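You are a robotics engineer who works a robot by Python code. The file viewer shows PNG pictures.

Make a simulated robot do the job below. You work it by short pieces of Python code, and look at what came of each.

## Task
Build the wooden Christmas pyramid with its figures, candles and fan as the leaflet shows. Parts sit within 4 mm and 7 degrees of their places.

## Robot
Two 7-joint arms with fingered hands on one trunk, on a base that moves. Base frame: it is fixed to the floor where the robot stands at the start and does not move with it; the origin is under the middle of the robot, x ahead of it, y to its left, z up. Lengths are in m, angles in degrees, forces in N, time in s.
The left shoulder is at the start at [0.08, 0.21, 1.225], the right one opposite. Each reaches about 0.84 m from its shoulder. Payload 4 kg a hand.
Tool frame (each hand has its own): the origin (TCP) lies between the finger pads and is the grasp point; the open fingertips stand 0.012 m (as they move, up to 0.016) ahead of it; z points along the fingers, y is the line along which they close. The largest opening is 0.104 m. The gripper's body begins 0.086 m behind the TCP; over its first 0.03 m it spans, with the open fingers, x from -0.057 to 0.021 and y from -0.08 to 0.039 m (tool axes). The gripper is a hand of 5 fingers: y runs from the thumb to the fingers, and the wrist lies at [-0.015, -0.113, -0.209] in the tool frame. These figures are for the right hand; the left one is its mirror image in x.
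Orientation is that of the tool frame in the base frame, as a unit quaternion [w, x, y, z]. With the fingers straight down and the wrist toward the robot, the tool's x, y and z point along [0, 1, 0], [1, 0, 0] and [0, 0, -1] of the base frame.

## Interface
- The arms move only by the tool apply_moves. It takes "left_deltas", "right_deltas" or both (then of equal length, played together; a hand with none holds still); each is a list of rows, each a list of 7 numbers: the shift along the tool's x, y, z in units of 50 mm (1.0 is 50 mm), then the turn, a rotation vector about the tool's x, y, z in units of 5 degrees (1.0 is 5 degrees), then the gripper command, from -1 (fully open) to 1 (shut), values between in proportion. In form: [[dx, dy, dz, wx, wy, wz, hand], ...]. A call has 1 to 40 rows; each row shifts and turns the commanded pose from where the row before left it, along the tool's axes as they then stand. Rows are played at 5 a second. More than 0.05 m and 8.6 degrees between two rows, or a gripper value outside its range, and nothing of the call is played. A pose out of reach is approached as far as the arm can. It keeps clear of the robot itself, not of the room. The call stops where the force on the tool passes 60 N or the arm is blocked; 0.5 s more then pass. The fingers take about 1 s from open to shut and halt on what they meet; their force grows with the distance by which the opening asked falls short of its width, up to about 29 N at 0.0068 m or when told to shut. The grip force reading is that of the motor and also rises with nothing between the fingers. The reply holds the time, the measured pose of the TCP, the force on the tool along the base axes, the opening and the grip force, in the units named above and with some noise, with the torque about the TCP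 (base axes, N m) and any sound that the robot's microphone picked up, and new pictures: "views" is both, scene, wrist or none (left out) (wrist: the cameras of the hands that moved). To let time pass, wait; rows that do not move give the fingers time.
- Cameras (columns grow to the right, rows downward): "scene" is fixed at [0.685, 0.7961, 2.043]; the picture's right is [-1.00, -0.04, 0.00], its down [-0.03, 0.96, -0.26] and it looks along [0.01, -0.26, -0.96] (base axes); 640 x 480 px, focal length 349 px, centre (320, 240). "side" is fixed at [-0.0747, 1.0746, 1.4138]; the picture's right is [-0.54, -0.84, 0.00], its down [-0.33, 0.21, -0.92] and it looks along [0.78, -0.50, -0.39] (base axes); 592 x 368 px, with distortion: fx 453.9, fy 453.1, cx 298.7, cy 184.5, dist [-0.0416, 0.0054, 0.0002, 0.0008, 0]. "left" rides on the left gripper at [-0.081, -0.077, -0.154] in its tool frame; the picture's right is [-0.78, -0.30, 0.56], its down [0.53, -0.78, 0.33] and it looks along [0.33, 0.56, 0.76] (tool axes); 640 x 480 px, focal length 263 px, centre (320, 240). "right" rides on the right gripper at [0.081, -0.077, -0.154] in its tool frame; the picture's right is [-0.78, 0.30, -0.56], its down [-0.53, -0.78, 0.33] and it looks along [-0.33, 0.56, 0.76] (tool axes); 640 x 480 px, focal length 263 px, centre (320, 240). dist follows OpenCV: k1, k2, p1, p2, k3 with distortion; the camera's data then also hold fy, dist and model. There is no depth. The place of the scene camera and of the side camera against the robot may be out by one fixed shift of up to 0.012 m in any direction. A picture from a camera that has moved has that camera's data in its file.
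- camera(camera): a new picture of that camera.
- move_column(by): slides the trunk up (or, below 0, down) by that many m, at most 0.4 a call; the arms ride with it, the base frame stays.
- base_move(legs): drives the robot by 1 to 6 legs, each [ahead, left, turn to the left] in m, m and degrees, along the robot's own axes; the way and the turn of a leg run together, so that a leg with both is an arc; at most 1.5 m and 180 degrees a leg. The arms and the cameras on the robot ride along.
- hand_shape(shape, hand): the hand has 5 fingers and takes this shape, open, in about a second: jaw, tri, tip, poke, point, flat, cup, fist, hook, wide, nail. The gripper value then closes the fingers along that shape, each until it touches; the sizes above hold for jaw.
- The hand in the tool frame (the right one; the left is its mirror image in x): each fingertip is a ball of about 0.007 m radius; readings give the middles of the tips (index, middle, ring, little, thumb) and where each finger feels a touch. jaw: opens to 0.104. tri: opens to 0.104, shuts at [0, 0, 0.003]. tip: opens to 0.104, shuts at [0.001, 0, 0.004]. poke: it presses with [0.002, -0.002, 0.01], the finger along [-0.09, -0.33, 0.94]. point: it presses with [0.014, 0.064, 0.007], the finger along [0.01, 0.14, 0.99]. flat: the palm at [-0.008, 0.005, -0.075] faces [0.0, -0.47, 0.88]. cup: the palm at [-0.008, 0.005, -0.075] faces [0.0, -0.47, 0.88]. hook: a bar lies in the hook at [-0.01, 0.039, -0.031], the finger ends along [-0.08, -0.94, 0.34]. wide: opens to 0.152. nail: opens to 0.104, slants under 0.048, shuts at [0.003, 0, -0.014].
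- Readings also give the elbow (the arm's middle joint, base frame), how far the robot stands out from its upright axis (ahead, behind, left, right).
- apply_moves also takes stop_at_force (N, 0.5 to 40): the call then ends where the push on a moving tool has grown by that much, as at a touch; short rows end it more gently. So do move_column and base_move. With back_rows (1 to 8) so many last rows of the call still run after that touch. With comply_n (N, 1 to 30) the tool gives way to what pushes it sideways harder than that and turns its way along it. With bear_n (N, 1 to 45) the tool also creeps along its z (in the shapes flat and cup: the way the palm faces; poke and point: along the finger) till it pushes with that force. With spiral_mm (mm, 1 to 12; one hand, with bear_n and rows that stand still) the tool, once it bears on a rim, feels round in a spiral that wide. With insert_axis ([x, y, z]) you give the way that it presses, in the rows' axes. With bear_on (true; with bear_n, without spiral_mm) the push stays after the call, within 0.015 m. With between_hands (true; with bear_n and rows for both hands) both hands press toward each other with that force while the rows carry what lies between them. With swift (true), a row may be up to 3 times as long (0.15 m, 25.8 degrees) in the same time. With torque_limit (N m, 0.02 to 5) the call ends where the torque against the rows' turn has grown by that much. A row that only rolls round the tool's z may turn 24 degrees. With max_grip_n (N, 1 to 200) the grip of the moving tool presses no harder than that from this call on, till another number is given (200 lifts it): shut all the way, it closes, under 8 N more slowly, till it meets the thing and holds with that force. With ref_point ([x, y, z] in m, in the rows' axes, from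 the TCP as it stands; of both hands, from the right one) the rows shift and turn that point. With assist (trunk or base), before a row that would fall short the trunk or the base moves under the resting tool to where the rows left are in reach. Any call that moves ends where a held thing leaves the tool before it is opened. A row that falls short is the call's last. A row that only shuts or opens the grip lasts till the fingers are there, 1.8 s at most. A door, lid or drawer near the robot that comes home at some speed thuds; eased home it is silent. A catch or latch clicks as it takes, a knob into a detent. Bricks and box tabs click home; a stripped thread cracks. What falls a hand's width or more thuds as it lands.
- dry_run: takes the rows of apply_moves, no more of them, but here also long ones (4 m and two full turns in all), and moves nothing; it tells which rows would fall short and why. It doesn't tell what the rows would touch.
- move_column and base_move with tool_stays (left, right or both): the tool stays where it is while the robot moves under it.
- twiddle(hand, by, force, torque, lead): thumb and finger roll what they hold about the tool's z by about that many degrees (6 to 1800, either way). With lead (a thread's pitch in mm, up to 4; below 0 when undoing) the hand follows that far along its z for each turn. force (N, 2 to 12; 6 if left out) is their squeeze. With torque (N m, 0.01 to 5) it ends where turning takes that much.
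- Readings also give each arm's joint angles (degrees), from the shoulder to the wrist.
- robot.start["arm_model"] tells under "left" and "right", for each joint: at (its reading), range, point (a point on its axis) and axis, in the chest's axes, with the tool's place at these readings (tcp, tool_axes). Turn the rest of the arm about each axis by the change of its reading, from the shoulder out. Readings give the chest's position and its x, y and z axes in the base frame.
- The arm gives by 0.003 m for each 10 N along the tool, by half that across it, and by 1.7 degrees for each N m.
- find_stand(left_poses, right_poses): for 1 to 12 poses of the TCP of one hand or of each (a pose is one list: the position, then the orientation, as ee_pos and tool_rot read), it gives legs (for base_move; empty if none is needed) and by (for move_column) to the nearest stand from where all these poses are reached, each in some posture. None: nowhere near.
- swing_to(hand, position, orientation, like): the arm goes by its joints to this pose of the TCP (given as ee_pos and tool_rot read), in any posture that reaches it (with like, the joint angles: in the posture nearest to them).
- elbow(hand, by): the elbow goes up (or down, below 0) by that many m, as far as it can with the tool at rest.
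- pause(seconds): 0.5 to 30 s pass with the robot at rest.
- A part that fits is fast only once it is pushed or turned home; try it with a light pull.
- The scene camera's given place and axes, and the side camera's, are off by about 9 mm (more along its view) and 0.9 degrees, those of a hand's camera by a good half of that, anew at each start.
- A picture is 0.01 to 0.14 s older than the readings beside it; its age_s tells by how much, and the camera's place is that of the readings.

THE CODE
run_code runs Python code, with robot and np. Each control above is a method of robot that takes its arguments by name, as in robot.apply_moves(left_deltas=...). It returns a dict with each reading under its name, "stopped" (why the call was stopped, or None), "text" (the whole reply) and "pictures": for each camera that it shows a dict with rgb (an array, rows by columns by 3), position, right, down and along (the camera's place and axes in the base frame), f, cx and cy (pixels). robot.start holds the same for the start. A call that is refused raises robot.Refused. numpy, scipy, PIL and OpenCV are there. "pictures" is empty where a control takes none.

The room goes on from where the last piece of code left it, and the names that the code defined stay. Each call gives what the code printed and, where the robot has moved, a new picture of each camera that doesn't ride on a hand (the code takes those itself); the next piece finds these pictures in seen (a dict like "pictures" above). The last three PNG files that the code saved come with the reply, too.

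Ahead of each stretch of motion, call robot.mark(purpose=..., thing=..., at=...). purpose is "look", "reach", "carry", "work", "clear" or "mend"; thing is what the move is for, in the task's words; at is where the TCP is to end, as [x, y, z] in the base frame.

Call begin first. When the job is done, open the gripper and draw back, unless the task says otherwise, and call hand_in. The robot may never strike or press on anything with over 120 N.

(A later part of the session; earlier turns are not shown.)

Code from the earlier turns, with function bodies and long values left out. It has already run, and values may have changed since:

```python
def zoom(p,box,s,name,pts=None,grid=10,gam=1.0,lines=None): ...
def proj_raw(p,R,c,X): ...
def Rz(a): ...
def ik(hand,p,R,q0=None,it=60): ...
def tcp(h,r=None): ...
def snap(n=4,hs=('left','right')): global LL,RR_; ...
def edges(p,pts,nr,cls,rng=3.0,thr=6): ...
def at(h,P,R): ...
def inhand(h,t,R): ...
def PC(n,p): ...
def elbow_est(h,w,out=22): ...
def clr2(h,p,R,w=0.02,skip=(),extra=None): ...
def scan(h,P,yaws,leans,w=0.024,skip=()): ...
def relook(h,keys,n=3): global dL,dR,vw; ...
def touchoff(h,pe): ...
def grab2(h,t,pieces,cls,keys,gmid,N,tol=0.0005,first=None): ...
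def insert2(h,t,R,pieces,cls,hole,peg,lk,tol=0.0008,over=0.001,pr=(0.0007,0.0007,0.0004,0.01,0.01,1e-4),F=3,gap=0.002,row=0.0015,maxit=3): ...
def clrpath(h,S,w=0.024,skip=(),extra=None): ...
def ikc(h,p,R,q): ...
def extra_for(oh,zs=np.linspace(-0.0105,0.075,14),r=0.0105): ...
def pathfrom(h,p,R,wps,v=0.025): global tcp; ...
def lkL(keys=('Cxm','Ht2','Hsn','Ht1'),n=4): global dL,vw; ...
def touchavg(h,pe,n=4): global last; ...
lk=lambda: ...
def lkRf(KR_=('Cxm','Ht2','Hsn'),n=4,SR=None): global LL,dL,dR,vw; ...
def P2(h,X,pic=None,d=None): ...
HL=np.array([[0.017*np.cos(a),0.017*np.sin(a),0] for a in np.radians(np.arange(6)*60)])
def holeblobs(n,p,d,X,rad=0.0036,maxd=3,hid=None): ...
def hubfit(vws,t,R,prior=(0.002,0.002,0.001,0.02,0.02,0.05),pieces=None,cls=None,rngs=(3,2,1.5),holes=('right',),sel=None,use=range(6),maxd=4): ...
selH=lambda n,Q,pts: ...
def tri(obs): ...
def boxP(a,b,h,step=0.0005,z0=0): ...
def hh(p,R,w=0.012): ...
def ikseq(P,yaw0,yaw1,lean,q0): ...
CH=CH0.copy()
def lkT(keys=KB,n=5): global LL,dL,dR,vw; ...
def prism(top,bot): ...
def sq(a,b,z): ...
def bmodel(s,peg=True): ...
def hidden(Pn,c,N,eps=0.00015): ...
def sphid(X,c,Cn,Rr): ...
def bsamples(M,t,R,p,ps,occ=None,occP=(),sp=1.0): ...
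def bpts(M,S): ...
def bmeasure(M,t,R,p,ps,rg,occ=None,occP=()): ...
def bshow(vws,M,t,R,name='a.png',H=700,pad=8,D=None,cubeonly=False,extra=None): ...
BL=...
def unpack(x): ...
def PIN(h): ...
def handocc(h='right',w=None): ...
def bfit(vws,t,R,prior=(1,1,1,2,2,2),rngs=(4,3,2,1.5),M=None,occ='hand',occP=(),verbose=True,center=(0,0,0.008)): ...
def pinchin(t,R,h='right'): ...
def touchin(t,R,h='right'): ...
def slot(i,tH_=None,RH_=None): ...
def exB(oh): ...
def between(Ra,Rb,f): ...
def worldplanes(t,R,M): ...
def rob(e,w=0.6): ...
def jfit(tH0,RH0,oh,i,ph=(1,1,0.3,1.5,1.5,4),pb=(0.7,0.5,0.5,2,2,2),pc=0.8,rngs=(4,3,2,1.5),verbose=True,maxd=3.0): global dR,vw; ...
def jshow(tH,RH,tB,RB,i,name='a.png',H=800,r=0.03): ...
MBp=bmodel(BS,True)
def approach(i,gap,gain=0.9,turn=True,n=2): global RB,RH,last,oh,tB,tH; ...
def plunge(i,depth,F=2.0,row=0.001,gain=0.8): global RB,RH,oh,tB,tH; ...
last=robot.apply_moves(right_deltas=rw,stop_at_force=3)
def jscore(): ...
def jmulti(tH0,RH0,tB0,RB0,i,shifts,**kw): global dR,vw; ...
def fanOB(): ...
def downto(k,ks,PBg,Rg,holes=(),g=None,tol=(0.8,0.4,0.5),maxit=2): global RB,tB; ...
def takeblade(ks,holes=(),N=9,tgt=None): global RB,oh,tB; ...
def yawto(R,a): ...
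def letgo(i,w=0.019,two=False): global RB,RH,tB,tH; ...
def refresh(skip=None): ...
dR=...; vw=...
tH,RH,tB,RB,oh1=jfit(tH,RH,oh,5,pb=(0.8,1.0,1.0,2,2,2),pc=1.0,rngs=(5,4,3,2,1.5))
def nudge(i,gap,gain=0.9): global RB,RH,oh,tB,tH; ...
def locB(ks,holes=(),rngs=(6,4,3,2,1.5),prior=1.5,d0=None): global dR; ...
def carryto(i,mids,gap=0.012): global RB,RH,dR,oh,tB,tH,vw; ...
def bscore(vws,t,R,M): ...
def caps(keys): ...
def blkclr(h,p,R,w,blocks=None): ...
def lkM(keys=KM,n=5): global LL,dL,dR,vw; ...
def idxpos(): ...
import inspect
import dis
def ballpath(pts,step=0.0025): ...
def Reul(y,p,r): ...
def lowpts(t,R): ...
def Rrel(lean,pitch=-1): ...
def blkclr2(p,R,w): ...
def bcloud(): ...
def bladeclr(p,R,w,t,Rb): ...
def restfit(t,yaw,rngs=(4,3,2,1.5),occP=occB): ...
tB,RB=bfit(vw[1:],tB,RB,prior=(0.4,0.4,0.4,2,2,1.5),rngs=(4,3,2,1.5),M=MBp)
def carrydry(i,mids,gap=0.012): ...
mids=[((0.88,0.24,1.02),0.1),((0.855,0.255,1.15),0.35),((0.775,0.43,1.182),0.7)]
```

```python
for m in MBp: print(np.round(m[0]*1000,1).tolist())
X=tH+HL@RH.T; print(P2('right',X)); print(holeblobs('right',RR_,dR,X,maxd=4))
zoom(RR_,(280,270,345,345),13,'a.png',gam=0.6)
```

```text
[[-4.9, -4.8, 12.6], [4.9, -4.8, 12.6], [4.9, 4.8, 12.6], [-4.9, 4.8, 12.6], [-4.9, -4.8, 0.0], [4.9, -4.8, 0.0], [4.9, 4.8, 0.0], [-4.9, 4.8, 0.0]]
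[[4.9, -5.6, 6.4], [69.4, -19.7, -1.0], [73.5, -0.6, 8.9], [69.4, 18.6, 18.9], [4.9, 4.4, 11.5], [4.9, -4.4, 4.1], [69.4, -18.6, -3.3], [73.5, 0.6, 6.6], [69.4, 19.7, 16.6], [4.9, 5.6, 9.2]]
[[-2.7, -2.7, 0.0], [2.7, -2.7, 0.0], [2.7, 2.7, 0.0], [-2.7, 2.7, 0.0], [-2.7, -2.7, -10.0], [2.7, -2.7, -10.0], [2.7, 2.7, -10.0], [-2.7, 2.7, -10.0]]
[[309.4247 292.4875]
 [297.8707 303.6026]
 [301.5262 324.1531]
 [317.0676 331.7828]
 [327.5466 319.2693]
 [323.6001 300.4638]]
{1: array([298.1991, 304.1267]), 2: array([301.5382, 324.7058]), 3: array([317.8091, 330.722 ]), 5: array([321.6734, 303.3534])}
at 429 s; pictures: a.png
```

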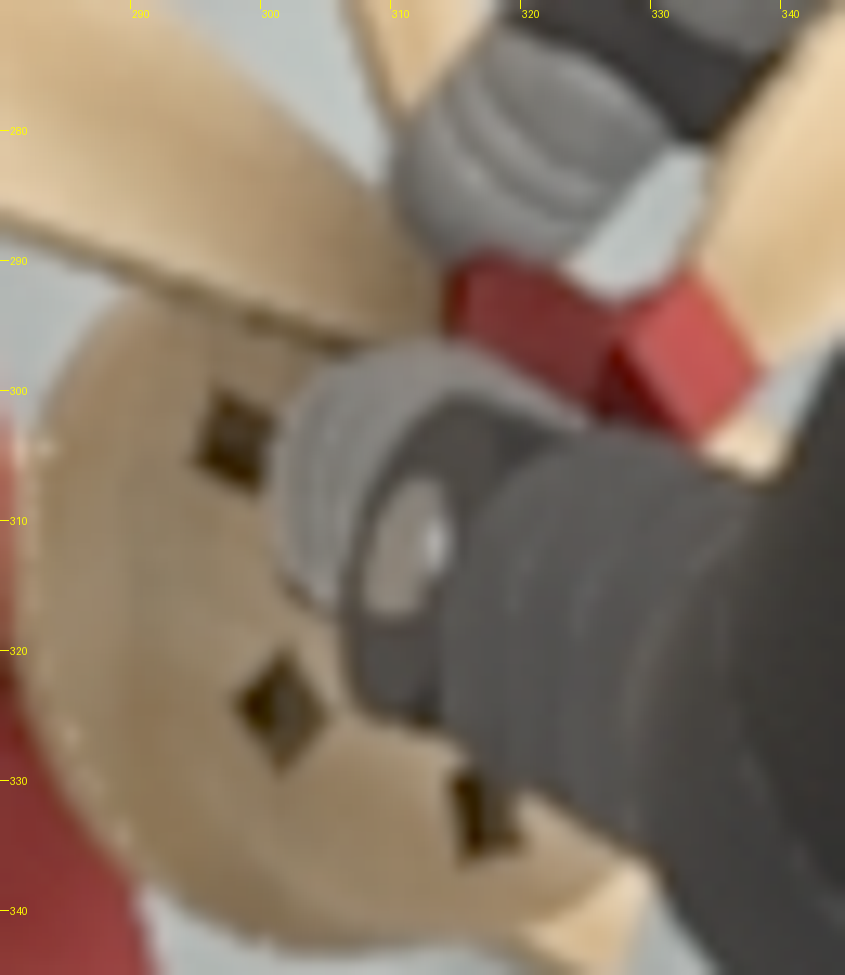

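```python
c=bmeasure.__code__; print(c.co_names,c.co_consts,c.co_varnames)
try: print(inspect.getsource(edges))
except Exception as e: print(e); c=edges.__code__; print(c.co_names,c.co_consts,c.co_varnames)
import io,contextlib
b=io.StringIO()
with contextlib.redirect_stdout(b): dis.dis(bmeasure)
print(' '.join(l.split('(')[-1].rstrip(')') if '(' in l else l.split()[-1] for l in b.getvalue().split('\n') if l.strip())[:5000])
print(MBp[1][1])
bshow(vw,MBp,tB,RB,pad=10,H=800,D=jfit.D)
```

```text
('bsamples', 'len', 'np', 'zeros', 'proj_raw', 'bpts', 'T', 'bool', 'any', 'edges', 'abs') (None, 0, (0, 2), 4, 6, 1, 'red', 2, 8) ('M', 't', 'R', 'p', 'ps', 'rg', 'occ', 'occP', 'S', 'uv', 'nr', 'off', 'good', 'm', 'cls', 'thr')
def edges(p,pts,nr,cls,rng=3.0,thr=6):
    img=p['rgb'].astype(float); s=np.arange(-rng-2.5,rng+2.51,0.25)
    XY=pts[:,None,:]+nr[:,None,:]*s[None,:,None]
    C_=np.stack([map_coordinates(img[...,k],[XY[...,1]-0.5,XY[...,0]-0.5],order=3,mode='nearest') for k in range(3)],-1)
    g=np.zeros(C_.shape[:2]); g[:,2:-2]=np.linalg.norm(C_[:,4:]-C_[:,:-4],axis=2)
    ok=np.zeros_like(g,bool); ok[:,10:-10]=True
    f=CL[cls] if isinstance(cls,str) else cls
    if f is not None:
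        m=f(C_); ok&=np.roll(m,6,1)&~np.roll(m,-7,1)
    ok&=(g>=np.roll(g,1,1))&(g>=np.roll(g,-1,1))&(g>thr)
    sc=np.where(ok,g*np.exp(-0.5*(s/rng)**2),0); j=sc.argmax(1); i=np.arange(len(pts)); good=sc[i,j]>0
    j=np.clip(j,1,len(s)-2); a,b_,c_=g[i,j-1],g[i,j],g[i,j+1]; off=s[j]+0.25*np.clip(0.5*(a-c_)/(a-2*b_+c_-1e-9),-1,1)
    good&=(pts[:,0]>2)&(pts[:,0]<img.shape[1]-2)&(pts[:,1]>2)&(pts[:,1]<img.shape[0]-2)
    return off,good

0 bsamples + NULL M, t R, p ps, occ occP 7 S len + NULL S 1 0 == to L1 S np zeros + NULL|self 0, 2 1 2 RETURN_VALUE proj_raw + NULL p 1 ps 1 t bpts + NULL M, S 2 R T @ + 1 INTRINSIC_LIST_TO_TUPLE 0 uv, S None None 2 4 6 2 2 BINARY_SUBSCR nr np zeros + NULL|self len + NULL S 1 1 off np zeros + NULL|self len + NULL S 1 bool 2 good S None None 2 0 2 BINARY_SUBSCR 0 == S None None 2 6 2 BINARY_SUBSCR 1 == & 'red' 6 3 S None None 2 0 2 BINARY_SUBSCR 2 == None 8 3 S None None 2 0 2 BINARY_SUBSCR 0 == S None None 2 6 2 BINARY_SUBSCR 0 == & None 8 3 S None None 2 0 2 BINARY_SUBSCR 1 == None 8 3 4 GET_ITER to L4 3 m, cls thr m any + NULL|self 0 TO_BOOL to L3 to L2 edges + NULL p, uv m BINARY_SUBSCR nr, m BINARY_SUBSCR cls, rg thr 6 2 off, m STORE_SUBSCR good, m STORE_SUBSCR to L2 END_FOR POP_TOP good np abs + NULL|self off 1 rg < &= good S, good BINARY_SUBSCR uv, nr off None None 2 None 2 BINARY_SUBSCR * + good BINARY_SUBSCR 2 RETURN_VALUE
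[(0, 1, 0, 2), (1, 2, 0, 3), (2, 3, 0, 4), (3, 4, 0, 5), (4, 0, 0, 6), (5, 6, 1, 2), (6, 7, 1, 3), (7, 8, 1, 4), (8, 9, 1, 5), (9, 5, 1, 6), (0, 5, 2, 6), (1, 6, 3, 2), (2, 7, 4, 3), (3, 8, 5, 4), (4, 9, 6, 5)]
at 429 s; pictures: a.png
```

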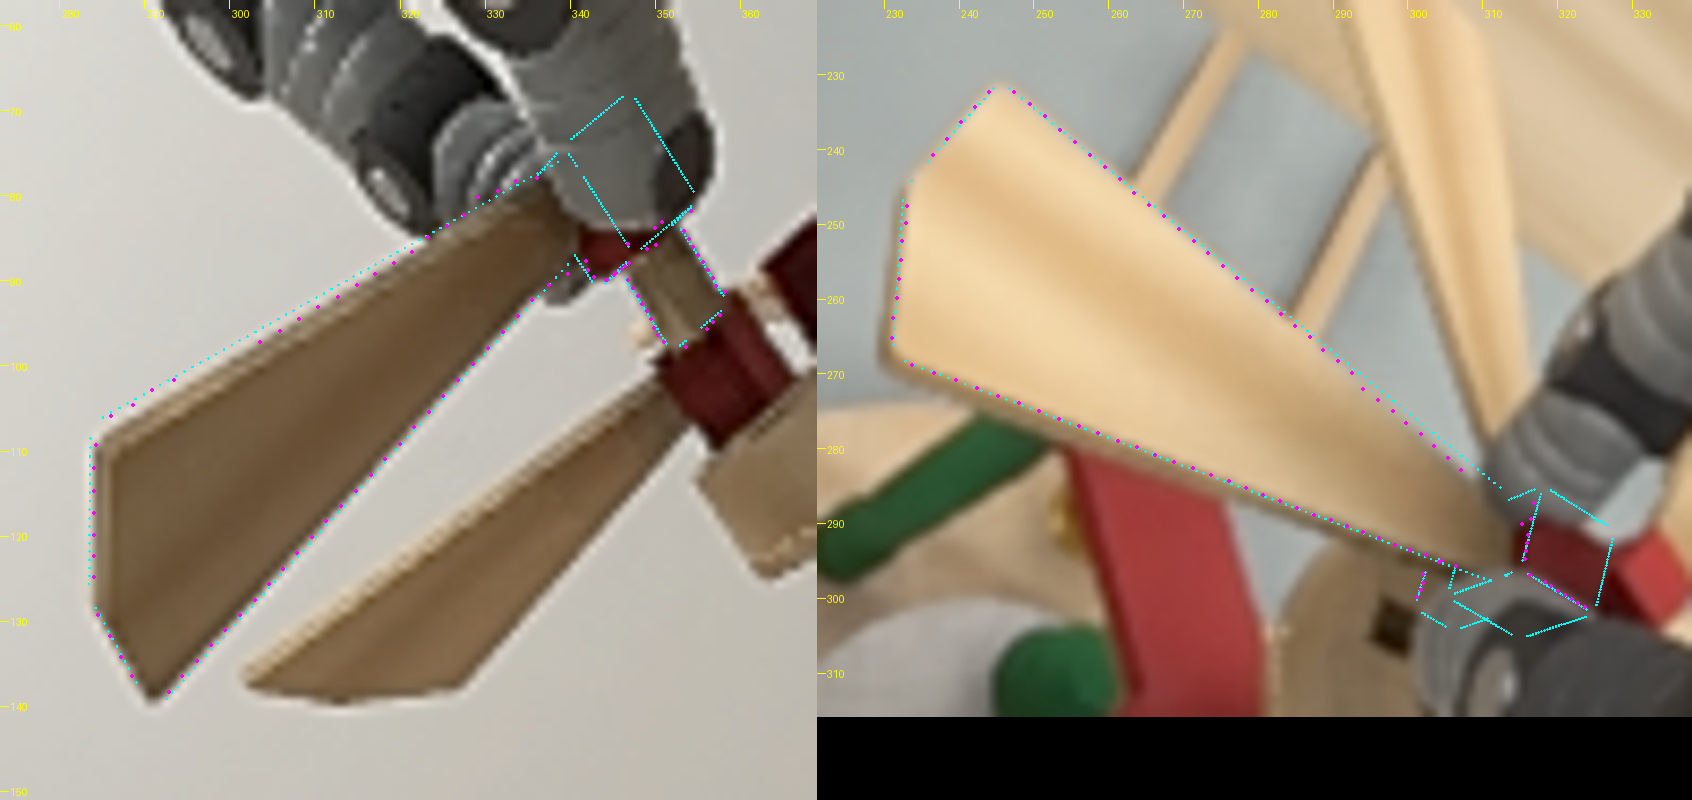

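```python
bsamples_old=bsamples
def bsamples(M,t,R,p,ps,occ=None,occP=(),sp=1.0):
    c=R.T@(ps[1]-t); out=[]; top=(p is RR_) and TOPF
    for k,(V,E,N) in enumerate(M):
        fr=N[:,:3]@c-N[:,3]>0; uv=proj_raw(p,*ps,t+V@R.T)
        for i,j,f1,f2 in E:
            if not(fr[f1] or fr[f2]): continue
            sil=fr[f1]!=fr[f2]
            if k==1 and top and fr[0]:
                if not(i<5 and j<5): continue
            elif k>0 and not sil: continue
            if k==1 and {i%5,j%5}=={0,4}: continue
            if k==2 and i<4 and j<4: continue
            Lp=np.linalg.norm(uv[j]-uv[i]); n=int((Lp-2.0)/(sp if k!=1 else 2.5*sp))
            if n<1 or Lp>600: continue
            s=(1.0+(np.arange(n)+0.5)/n*(Lp-2.0))/Lp; Q=V[i]*(1-s[:,None])+V[j]*s[:,None]; ok=np.ones(n,bool)
            for k2,(V2,E2,N2) in enumerate(M):
                if k2!=k: ok&=~hidden(Q,c,N2)
            X=t+Q@R.T
            if ((X-ps[1])@ps[0])[:,2].min()<0.02: continue
            if occ is not None:
                if top and k==0 and {i,j}=={0,1}: ok&=Q[:,0]<0.001
                else: ok&=~sphid(X,ps[1],occ[0],occ[1]+(0.0012 if (top and k!=1) else 0))
            for N2 in occP: ok&=~hidden(X,ps[1],N2,eps=-0.0003)
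            tg=(uv[j]-uv[i])/Lp; nr=np.array([-tg[1],tg[0]])
            if nr@(uv[i]-uv.mean(0))<0: nr=-nr
            for q in s[ok]: out.append((k,i,j,q,nr[0],nr[1],sil))
    return np.array(out) if out else np.zeros((0,7))
TOPF=True
s=inspect.getsource(jfit)
s=s.replace("hv=[j for j in range(6) if j not in PLACED and vis(","hv=[j for j in range(6) if j in HFORCE or j not in PLACED and vis(")
s=s.replace("            return np.concatenate(out+[x/np.r_[ph,pb,[pc]*3,1]])","            if HELD: out.append([(RB[:,1]@(mid0+x[12:15]/1000-tB))*1000/0.15])\n            return np.concatenate(out+[x/np.r_[ph,pb,[pc]*3,1]])")
s=s.replace("    pl=[]\n","    pl=[]; pt_,Rt_=truetool('right',RR_,dR); mid0=pt_+Rt_@np.array(last['right_fingertips'])[[0,4]].mean(0); HELD=G['right']>0.99\n")
jfit_old=jfit; jfit_src=s; exec(s)
HFORCE=[1,2]
sv=(tH.copy(),RH.copy(),dR.copy())
oh_=inhand('right',tB+RB[:,1]*0.0015,RB)
tH,RH,tB,RB,oh=jfit(tH,RH,oh_,1,pb=(0.8,0.8,0.8,3,3,3),pc=1.2,rngs=(4,3,2,1.5,1.5)); pinchin(tB,RB); touchin(tB,RB); print(np.array(last['right_fingertips'])[[0,4]])
jshow(tH,RH,tB,RB,1,r=0.03); bshow(vw,MBp,tB,RB,pad=10,H=800,D=jfit.D,name='b.png')
```

```text
hub [0.7325 0.5026 1.1126] tilt [ 4.1 -2.5] yaw 36.4 | cam [ 0.19  0.35 -0.54] | in hand [ 0.29  0.46  0.3  -3.26  0.23 -0.68] | n [93, 91] [94, 60] holes [1, 2]
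peg tip - hole (out, side, up) mm [ 2.12  0.66 11.8 ] turn (roll,pitch,yaw) [-3.4  0.7 -2.3] sd [0.2  0.24 0.21 0.58 0.48 0.53]
pinch in blade (out, side, up) mm [ 2.15 -1.03  8.47] pinch axis [-0.009 -1.     0.02 ]
touch in blade [[3.3, -5.9, 9.0], [3.5, 3.5, 10.0]]
[[ 0.0013  0.0084  0.0024]
 [ 0.0009 -0.0111  0.002 ]]
at 429 s; pictures: a.png, b.png
```

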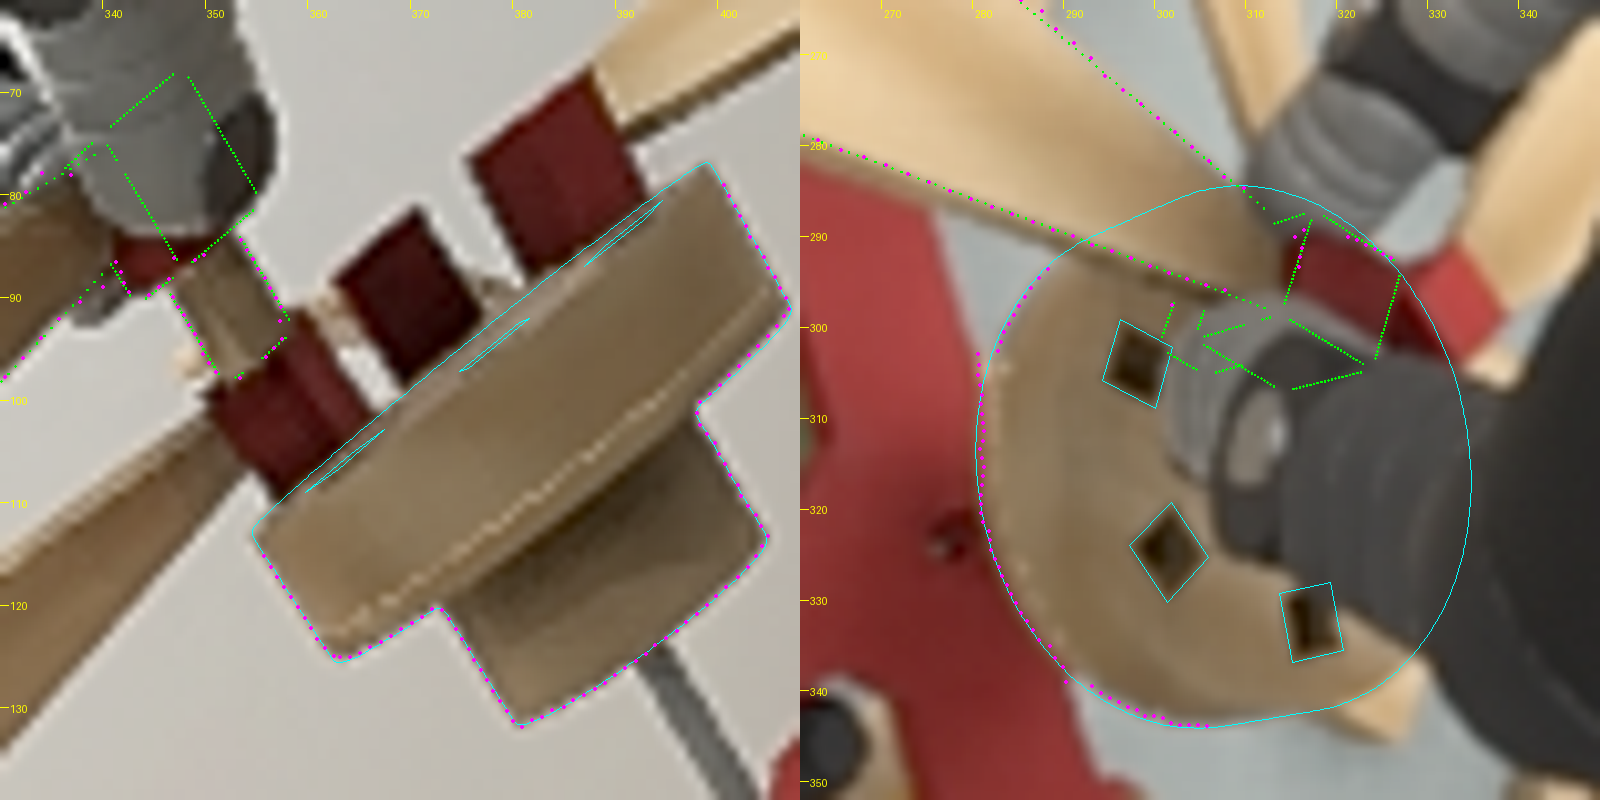

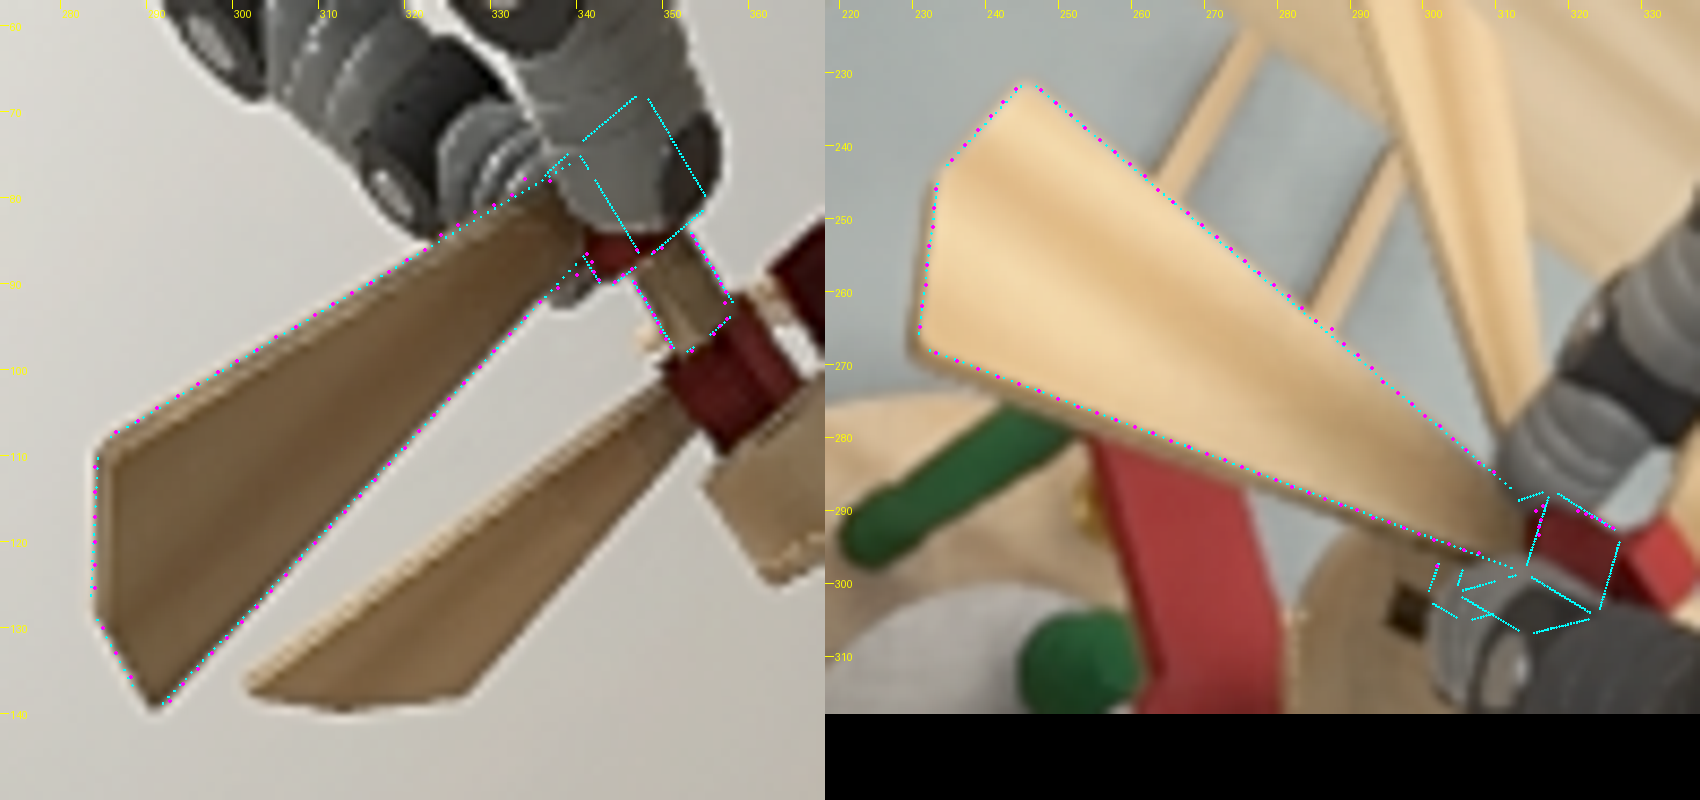

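```python
HFORCE=[]
approach(1,0.0025,gain=1.0); jshow(tH,RH,tB,RB,1,r=0.025); pinchin(tB,RB); touchin(tB,RB)
```

```text
right t 429.8 p [0.7351 0.5205 1.1373] F [0.2, -0.3, -0.5] T [0.02, 0.0, 0.0] w 0.0095 gf 9.4 q [ -29   57  -39   79    5 -106   56]
  > right_touch: [[0.0006, 0.0055, 0.0035], -, -, -, [0.0013, -0.0048, 0.0011]]
  > right joints allow a turn about the tool's z of: [20.0, -150.0]
right loc ['Hsn', 'Ht2', 'Ppp', 'Pmp', 'Pmm'] rms 1.1 sd tcp shift mm [-0.62 -0.32  0.62] rot [-0.02  0.    0.03]
hub [0.7324 0.5027 1.1126] tilt [ 4.3 -2.5] yaw 36.7 | cam [-0.9   0.59 -0.59] | in hand [ 0.05 -0.01  0.12 -0.02  0.06  0.05] | n [90, 91] [95, 49] holes []
peg tip - hole (out, side, up) mm [-0.37 -0.37  2.14] turn (roll,pitch,yaw) [-0.3  0.  -0.4] sd [0.19 0.38 0.22 0.59 0.5  1.08]
pinch in blade (out, side, up) mm [ 2.1  -1.02  8.35] pinch axis [-0.01 -1.    0.02]
touch in blade [[2.8, -6.8, 8.3], [3.7, 3.5, 10.5]]
at 430 s; pictures: scene, side, a.png
```

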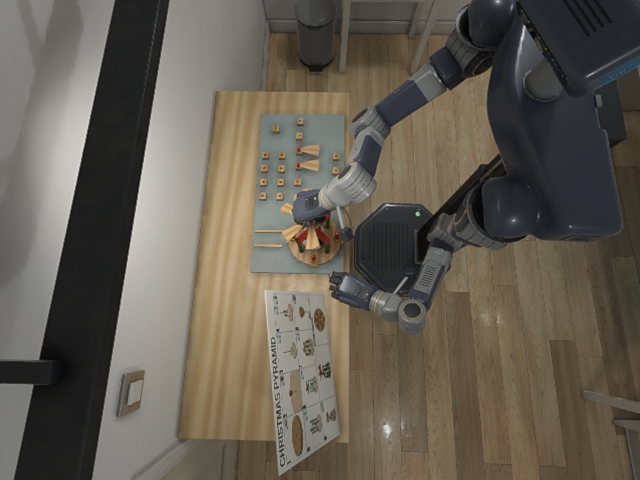

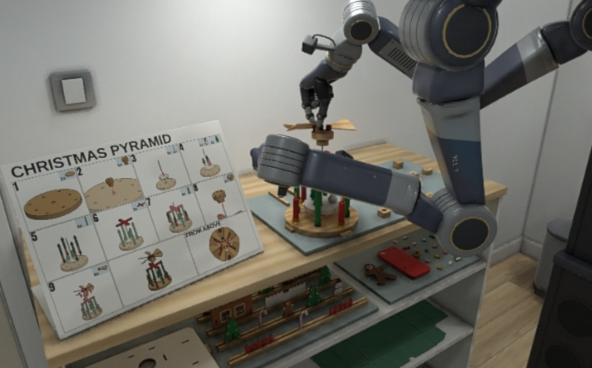

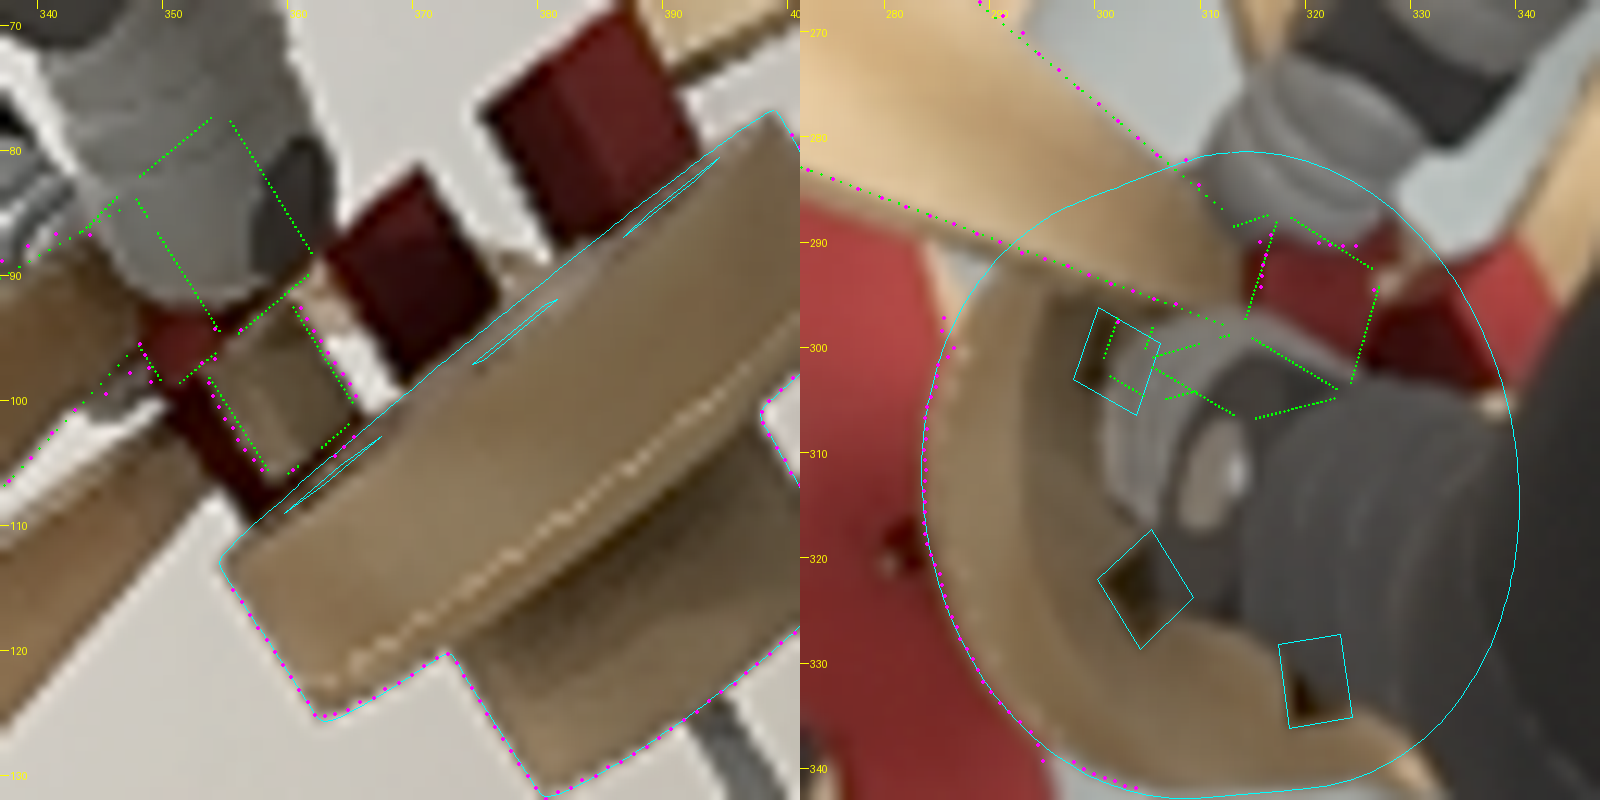

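```python
plunge(1,0.0045,F=2); pinchin(tB,RB); touchin(tB,RB)
```

```text
right t 431.6 p [0.7342 0.522  1.1302] F [-0.5, -0.3, -0.4] T [0.0, 0.01, -0.01] w 0.0095 gf 8.8 q [ -29   56  -39   79    5 -105   56]
  > right_touch: [[0.0009, 0.0056, 0.003], -, -, -, [0.0011, -0.0055, 0.0022]]
  > right joints allow a turn about the tool's z of: [80.0, -150.0]
stopped: None
right loc ['Hsn', 'Ht2', 'Ppp', 'Pmp', 'Pmm'] rms 1.1 sd tcp shift mm [ 0.05 -0.22  0.44] rot [-0.01 -0.    0.04]
hub [0.733  0.5031 1.1126] tilt [ 4.6 -2.2] yaw 36.8 | cam [-0.91  0.29 -0.03] | in hand [0.04 0.05 0.19 0.14 0.25 0.17] | n [75, 95] [95, 44] holes []
peg tip - hole (out, side, up) mm [ 0.16 -0.11 -4.31] turn (roll,pitch,yaw) [-0.5  0.1 -0.3] sd [0.19 0.42 0.25 0.69 0.59 1.18]
pinch in blade (out, side, up) mm [ 2.06 -1.07  8.15] pinch axis [-0.013 -1.     0.022]
touch in blade [[3.1, -7.0, 8.6], [3.5, 4.1, 9.2]]
at 432 s; pictures: scene, side, a.png
```

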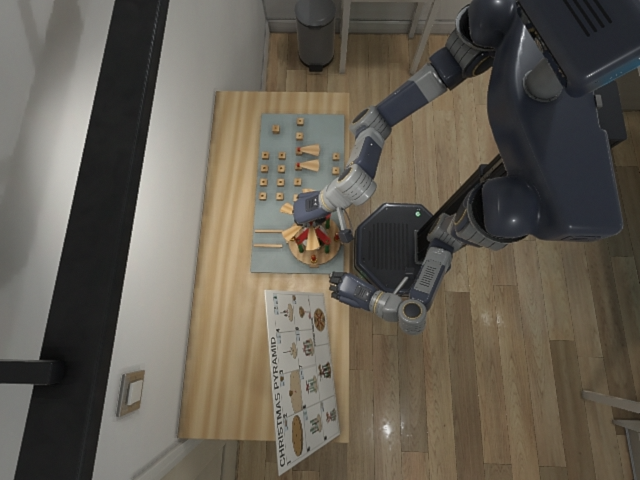

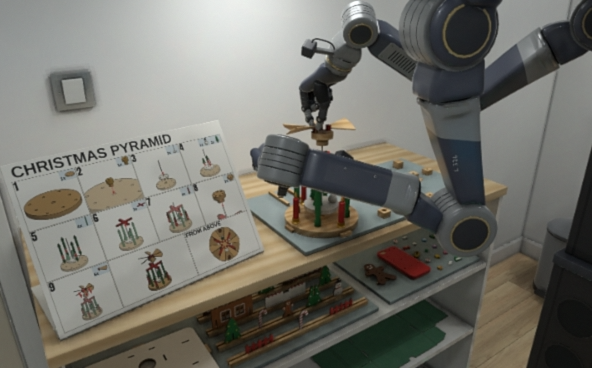

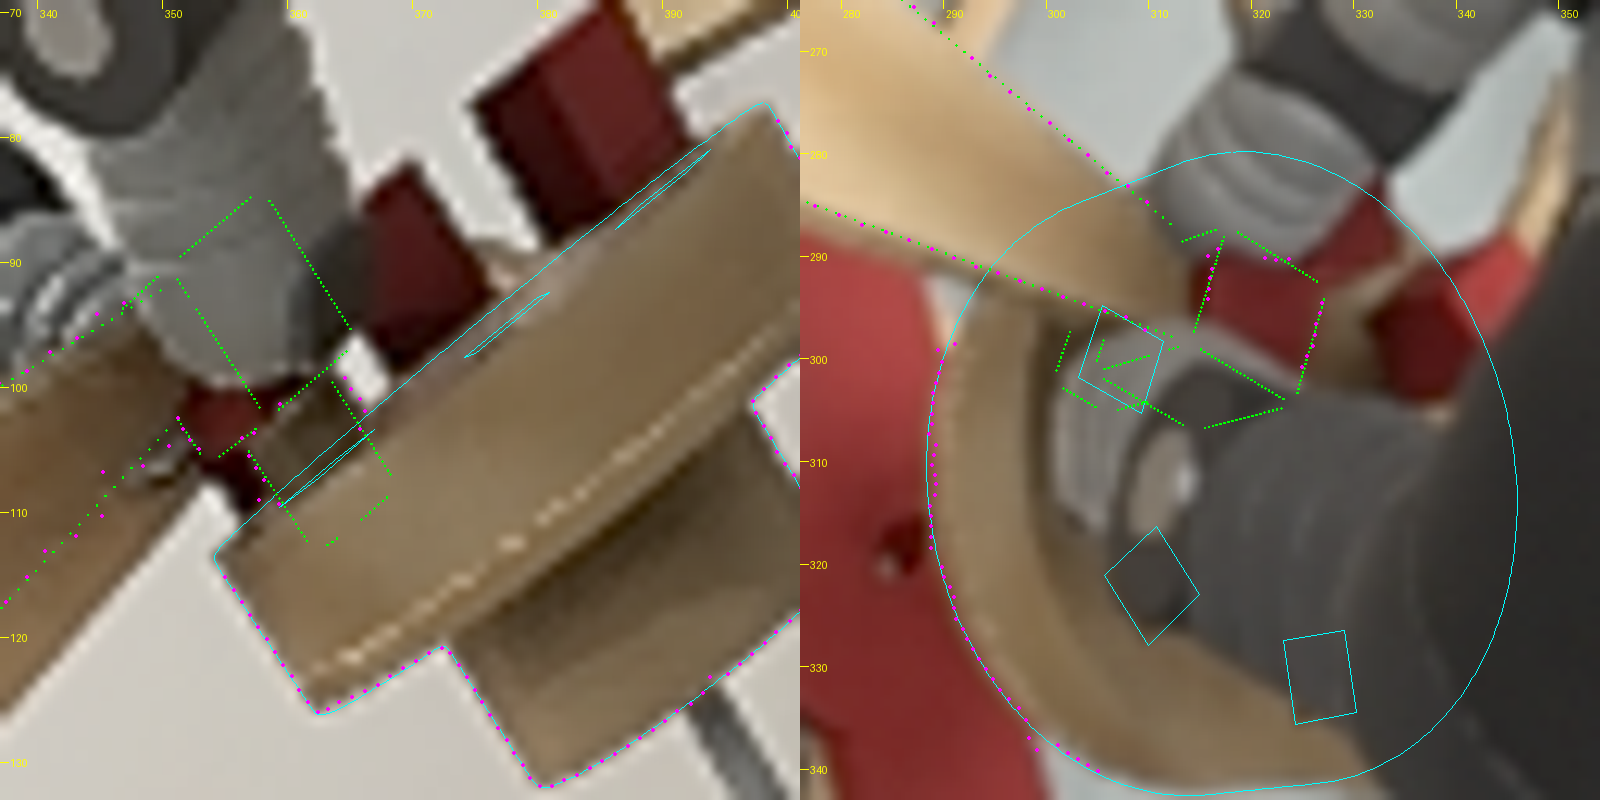

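```python
jfit.e[:2]=0; plunge(1,0.0112,F=2.5); pinchin(tB,RB); touchin(tB,RB)
```

```text
right t 433.5 p [0.7332 0.5222 1.126 ] F [0.0, -0.8, 0.5] T [0.03, 0.0, 0.03] w 0.0095 gf 9.0 q [ -29   55  -40   79    4 -104   57]
  > right_touch: [[0.0012, 0.0049, 0.0032], -, -, -, [0.0009, -0.0049, 0.002]]
  > right joints allow a turn about the tool's z of: [30.0, -150.0]
stopped: None
right loc ['Hsn', 'Ht2', 'Ppp', 'Pmp', 'Pmm'] rms 0.8 sd tcp shift mm [ 0.54 -0.89 -1.17] rot [-0.01 -0.    0.02]
hub [0.7329 0.5027 1.1126] tilt [ 5.3 -1.4] yaw 37.3 | cam [-0.92  0.47 -0.6 ] | in hand [-0.08  0.04  0.26 -0.33  1.71 -0.  ] | n [63, 98] [92, 38] holes []
peg tip - hole (out, side, up) mm [ -0.35  -0.49 -10.13] turn (roll,pitch,yaw) [-1.7  1.1 -0.7] sd [0.22 0.46 0.24 0.69 0.59 1.28]
pinch in blade (out, side, up) mm [ 2.14 -1.11  7.86] pinch axis [-0.013 -1.     0.016]
touch in blade [[3.5, -6.3, 8.1], [3.3, 3.5, 9.2]]
at 433 s; pictures: scene, side, a.png
```

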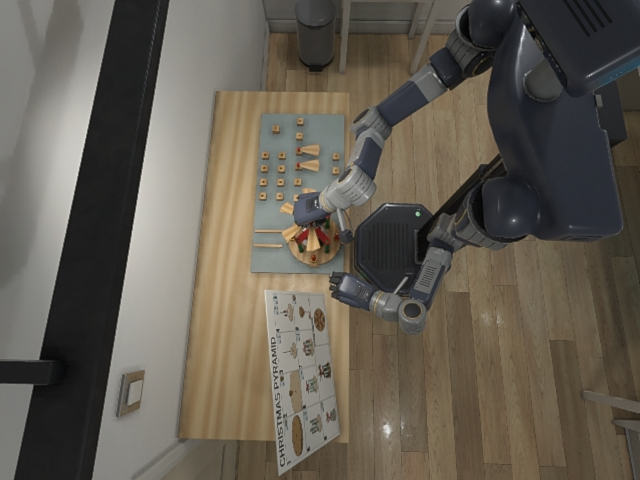

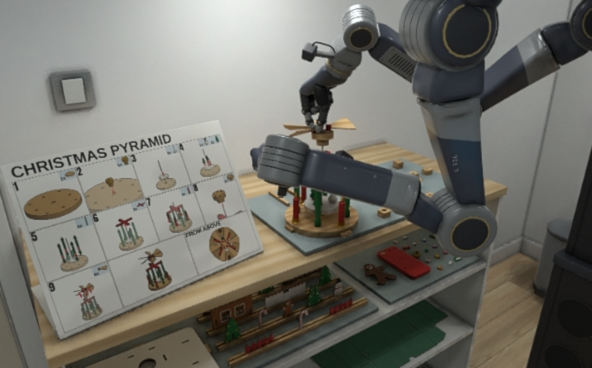

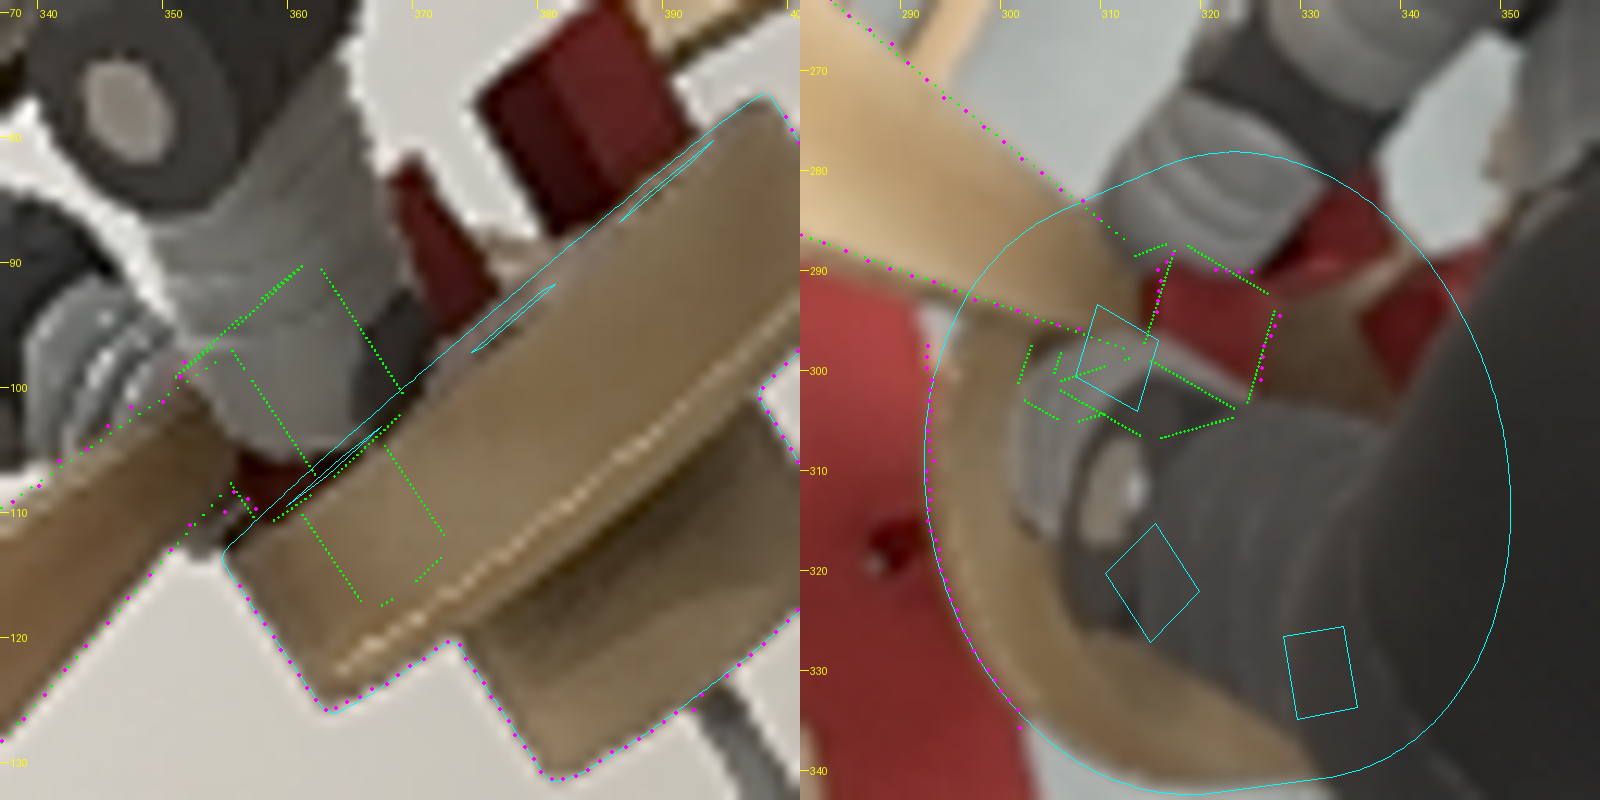

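```python
letgo(1,w=0.016,two=True)
```

```text
right t 434.1 p [0.7336 0.5247 1.1252] F [0.1, 0.1, 0.1] T [0.01, -0.02, -0.03] w 0.0114 gf 0.1 q [ -29   55  -40   78    4 -104   57]
  > right_touch: [[0.0013, 0.0039, 0.0039], -, -, -, [0.0004, -0.0054, 0.0023]]
  > right joints allow a turn about the tool's z of: [30.0, -150.0]
right t 435.0 p [0.7338 0.5279 1.1272] F [-1.1, -0.1, 0.4] T [0.01, -0.01, -0.02] w 0.0174 gf 0.1 q [ -30   56  -39   78    4 -104   57]
  > right joints allow a turn about the tool's z of: [30.0, -150.0]
right loc ['Hsn', 'Ht2', 'Ppp', 'Pmp', 'Pmm'] rms 1.1 sd tcp shift mm [-0.16 -1.27 -0.06] rot [-0.01 -0.    0.02]
  start [ 0. -0.  0.] score 238 [0.7331 0.5031 1.1126] [-0.5 -0.5 -9.8 -1.5  3.3 -1.4]
  start [ 1.7 -1.   0. ] score 239 [0.7332 0.503  1.1125] [-0.4 -0.7 -9.8 -1.5  3.4 -1.8]
  start [-1.7  1.  -0. ] score 240 [0.7329 0.5032 1.1126] [-0.5 -0.7 -9.8 -1.4  3.4 -1.9]
  start [1.  1.7 0. ] score 239 [0.7331 0.5031 1.1126] [-0.5 -0.6 -9.8 -1.5  3.3 -1.4]
  start [-1.  -1.7 -0. ] score 237 [0.7331 0.5031 1.1126] [-0.5 -0.7 -9.8 -1.4  3.4 -2. ]
hub [0.7329 0.5032 1.1126] tilt [ 5.2 -1. ] yaw 37.9 | cam [-0.96  0.29 -0.74] | in hand [-0.49 -2.55  0.83 -1.47  3.8  -1.25] | n [61, 106] [94, 31] holes []
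peg tip - hole (out, side, up) mm [-0.52 -0.66 -9.83] turn (roll,pitch,yaw) [-1.4  3.4 -1.9] sd [0.21 0.53 0.26 0.73 0.62 1.48]
pinch in blade (out, side, up) mm [ 6.07 -1.25 10.1 ] pinch axis [-0.005 -1.     0.016]
at 435 s; pictures: scene, side, a.png
```

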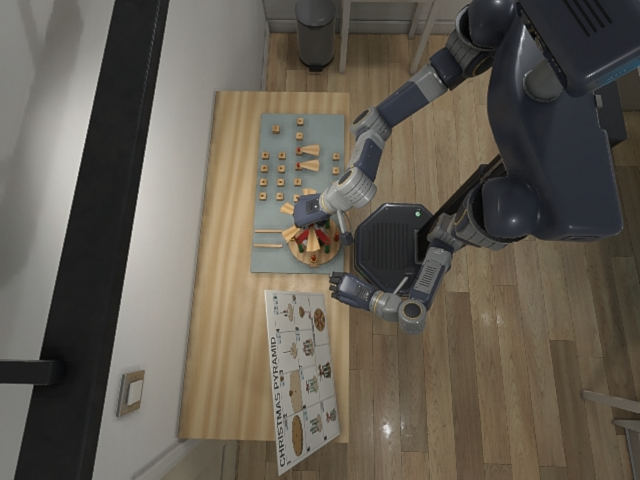

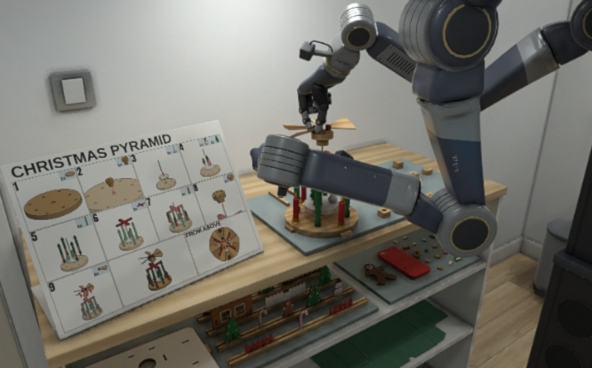

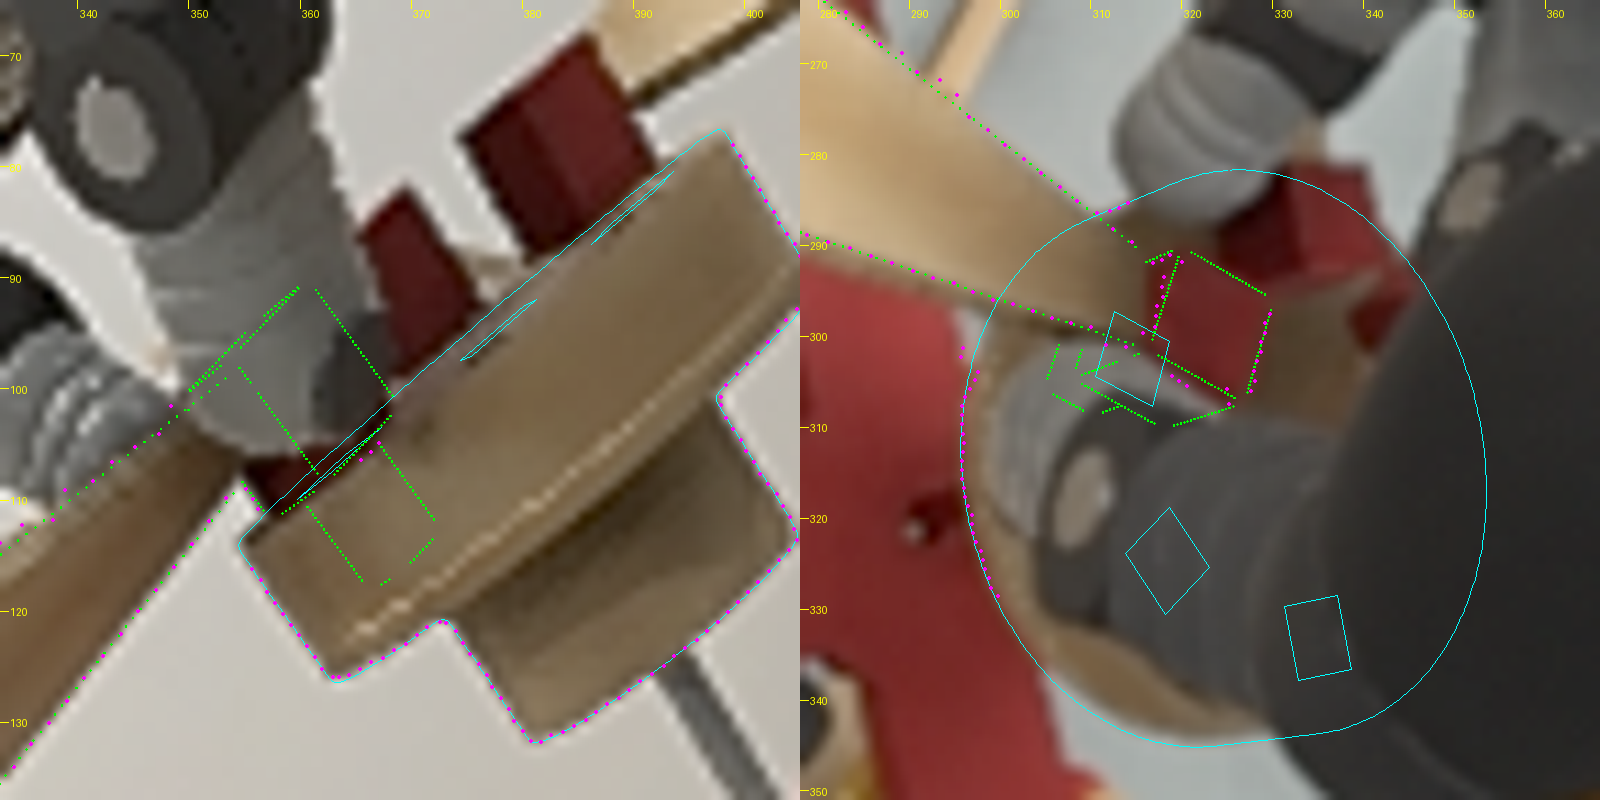

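```python
q0=np.array(last['right_joint angles'],float); PBg=np.array([0.003,0.0,0.0088])
for lean in (-27,-20,-14,-8):
    out=[]
    for nm,(t_,R_) in (('k4',(BL['k4'][0],Rz(181.1))),('k3',(BL['k3'][0],Rz(181.1))),('s3',slot(3)),('s2',slot(2))):
        R=R_@Rrel(lean); p=at('right',t_+R_@PBg,R)
        ms=[]
        for dz in (0,0.05):
            q,e,m,_=ik('right',p+[0,0,dz]-CH,R,np.array([5,30,-45,70,0,-70,0.])); ms.append('%d%s'%(m,'!' if e>0.002 else ''))
        out.append('%s m%s q%s clr %d hh %d'%(nm,'/'.join(ms),q.round().astype(int).tolist(),clr2('right',p,R,0.012,('hub',))[0]*1000,hh(p,R)*1000))
    print(lean); [print('   ',o) for o in out]
```

```text
-27
    k4 m49/43 q[45, 25, -55, 88, 55, -71, -90] clr 127 hh 356
    k3 m43/39 q[52, 27, -55, 85, 60, -76, -98] clr 187 hh 364
    s3 m39/36 q[5, 65, -57, 82, 87, -78, -70] clr -3 hh 129
    s2 m29/26 q[-10, 64, -58, 94, 33, -89, 6] clr -4 hh 84
-20
    k4 m45/40 q[42, 31, -56, 83, 59, -74, -84] clr 129 hh 359
    k3 m40/36 q[49, 34, -57, 81, 64, -78, -92] clr 188 hh 370
    s3 m35/32 q[2, 69, -57, 75, 92, -82, -69] clr -3 hh 127
    s2 m31/28 q[-8, 66, -58, 92, 41, -86, 7] clr -4 hh 93
-14
    k4 m42/38 q[39, 36, -57, 78, 64, -77, -80] clr 131 hh 362
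    k3 m38/34 q[47, 39, -58, 76, 68, -80, -87] clr 189 hh 375
    s3 m31/29 q[0, 72, -58, 68, 95, -85, -68] clr -3 hh 126
    s2 m32/30 q[-6, 66, -57, 89, 47, -85, 7] clr -4 hh 99
-8
    k4 m39/35 q[36, 41, -57, 73, 68, -79, -77] clr 133 hh 366
    k3 m36/32 q[44, 43, -59, 70, 73, -82, -84] clr 191 hh 380
    s3 m28/25 q[-3, 75, -59, 61, 99, -89, -68] clr -3 hh 124
    s2 m33/31 q[-5, 66, -56, 87, 53, -83, 6] clr -4 hh 104
at 435 s; pictures: none, as the robot has not moved
```

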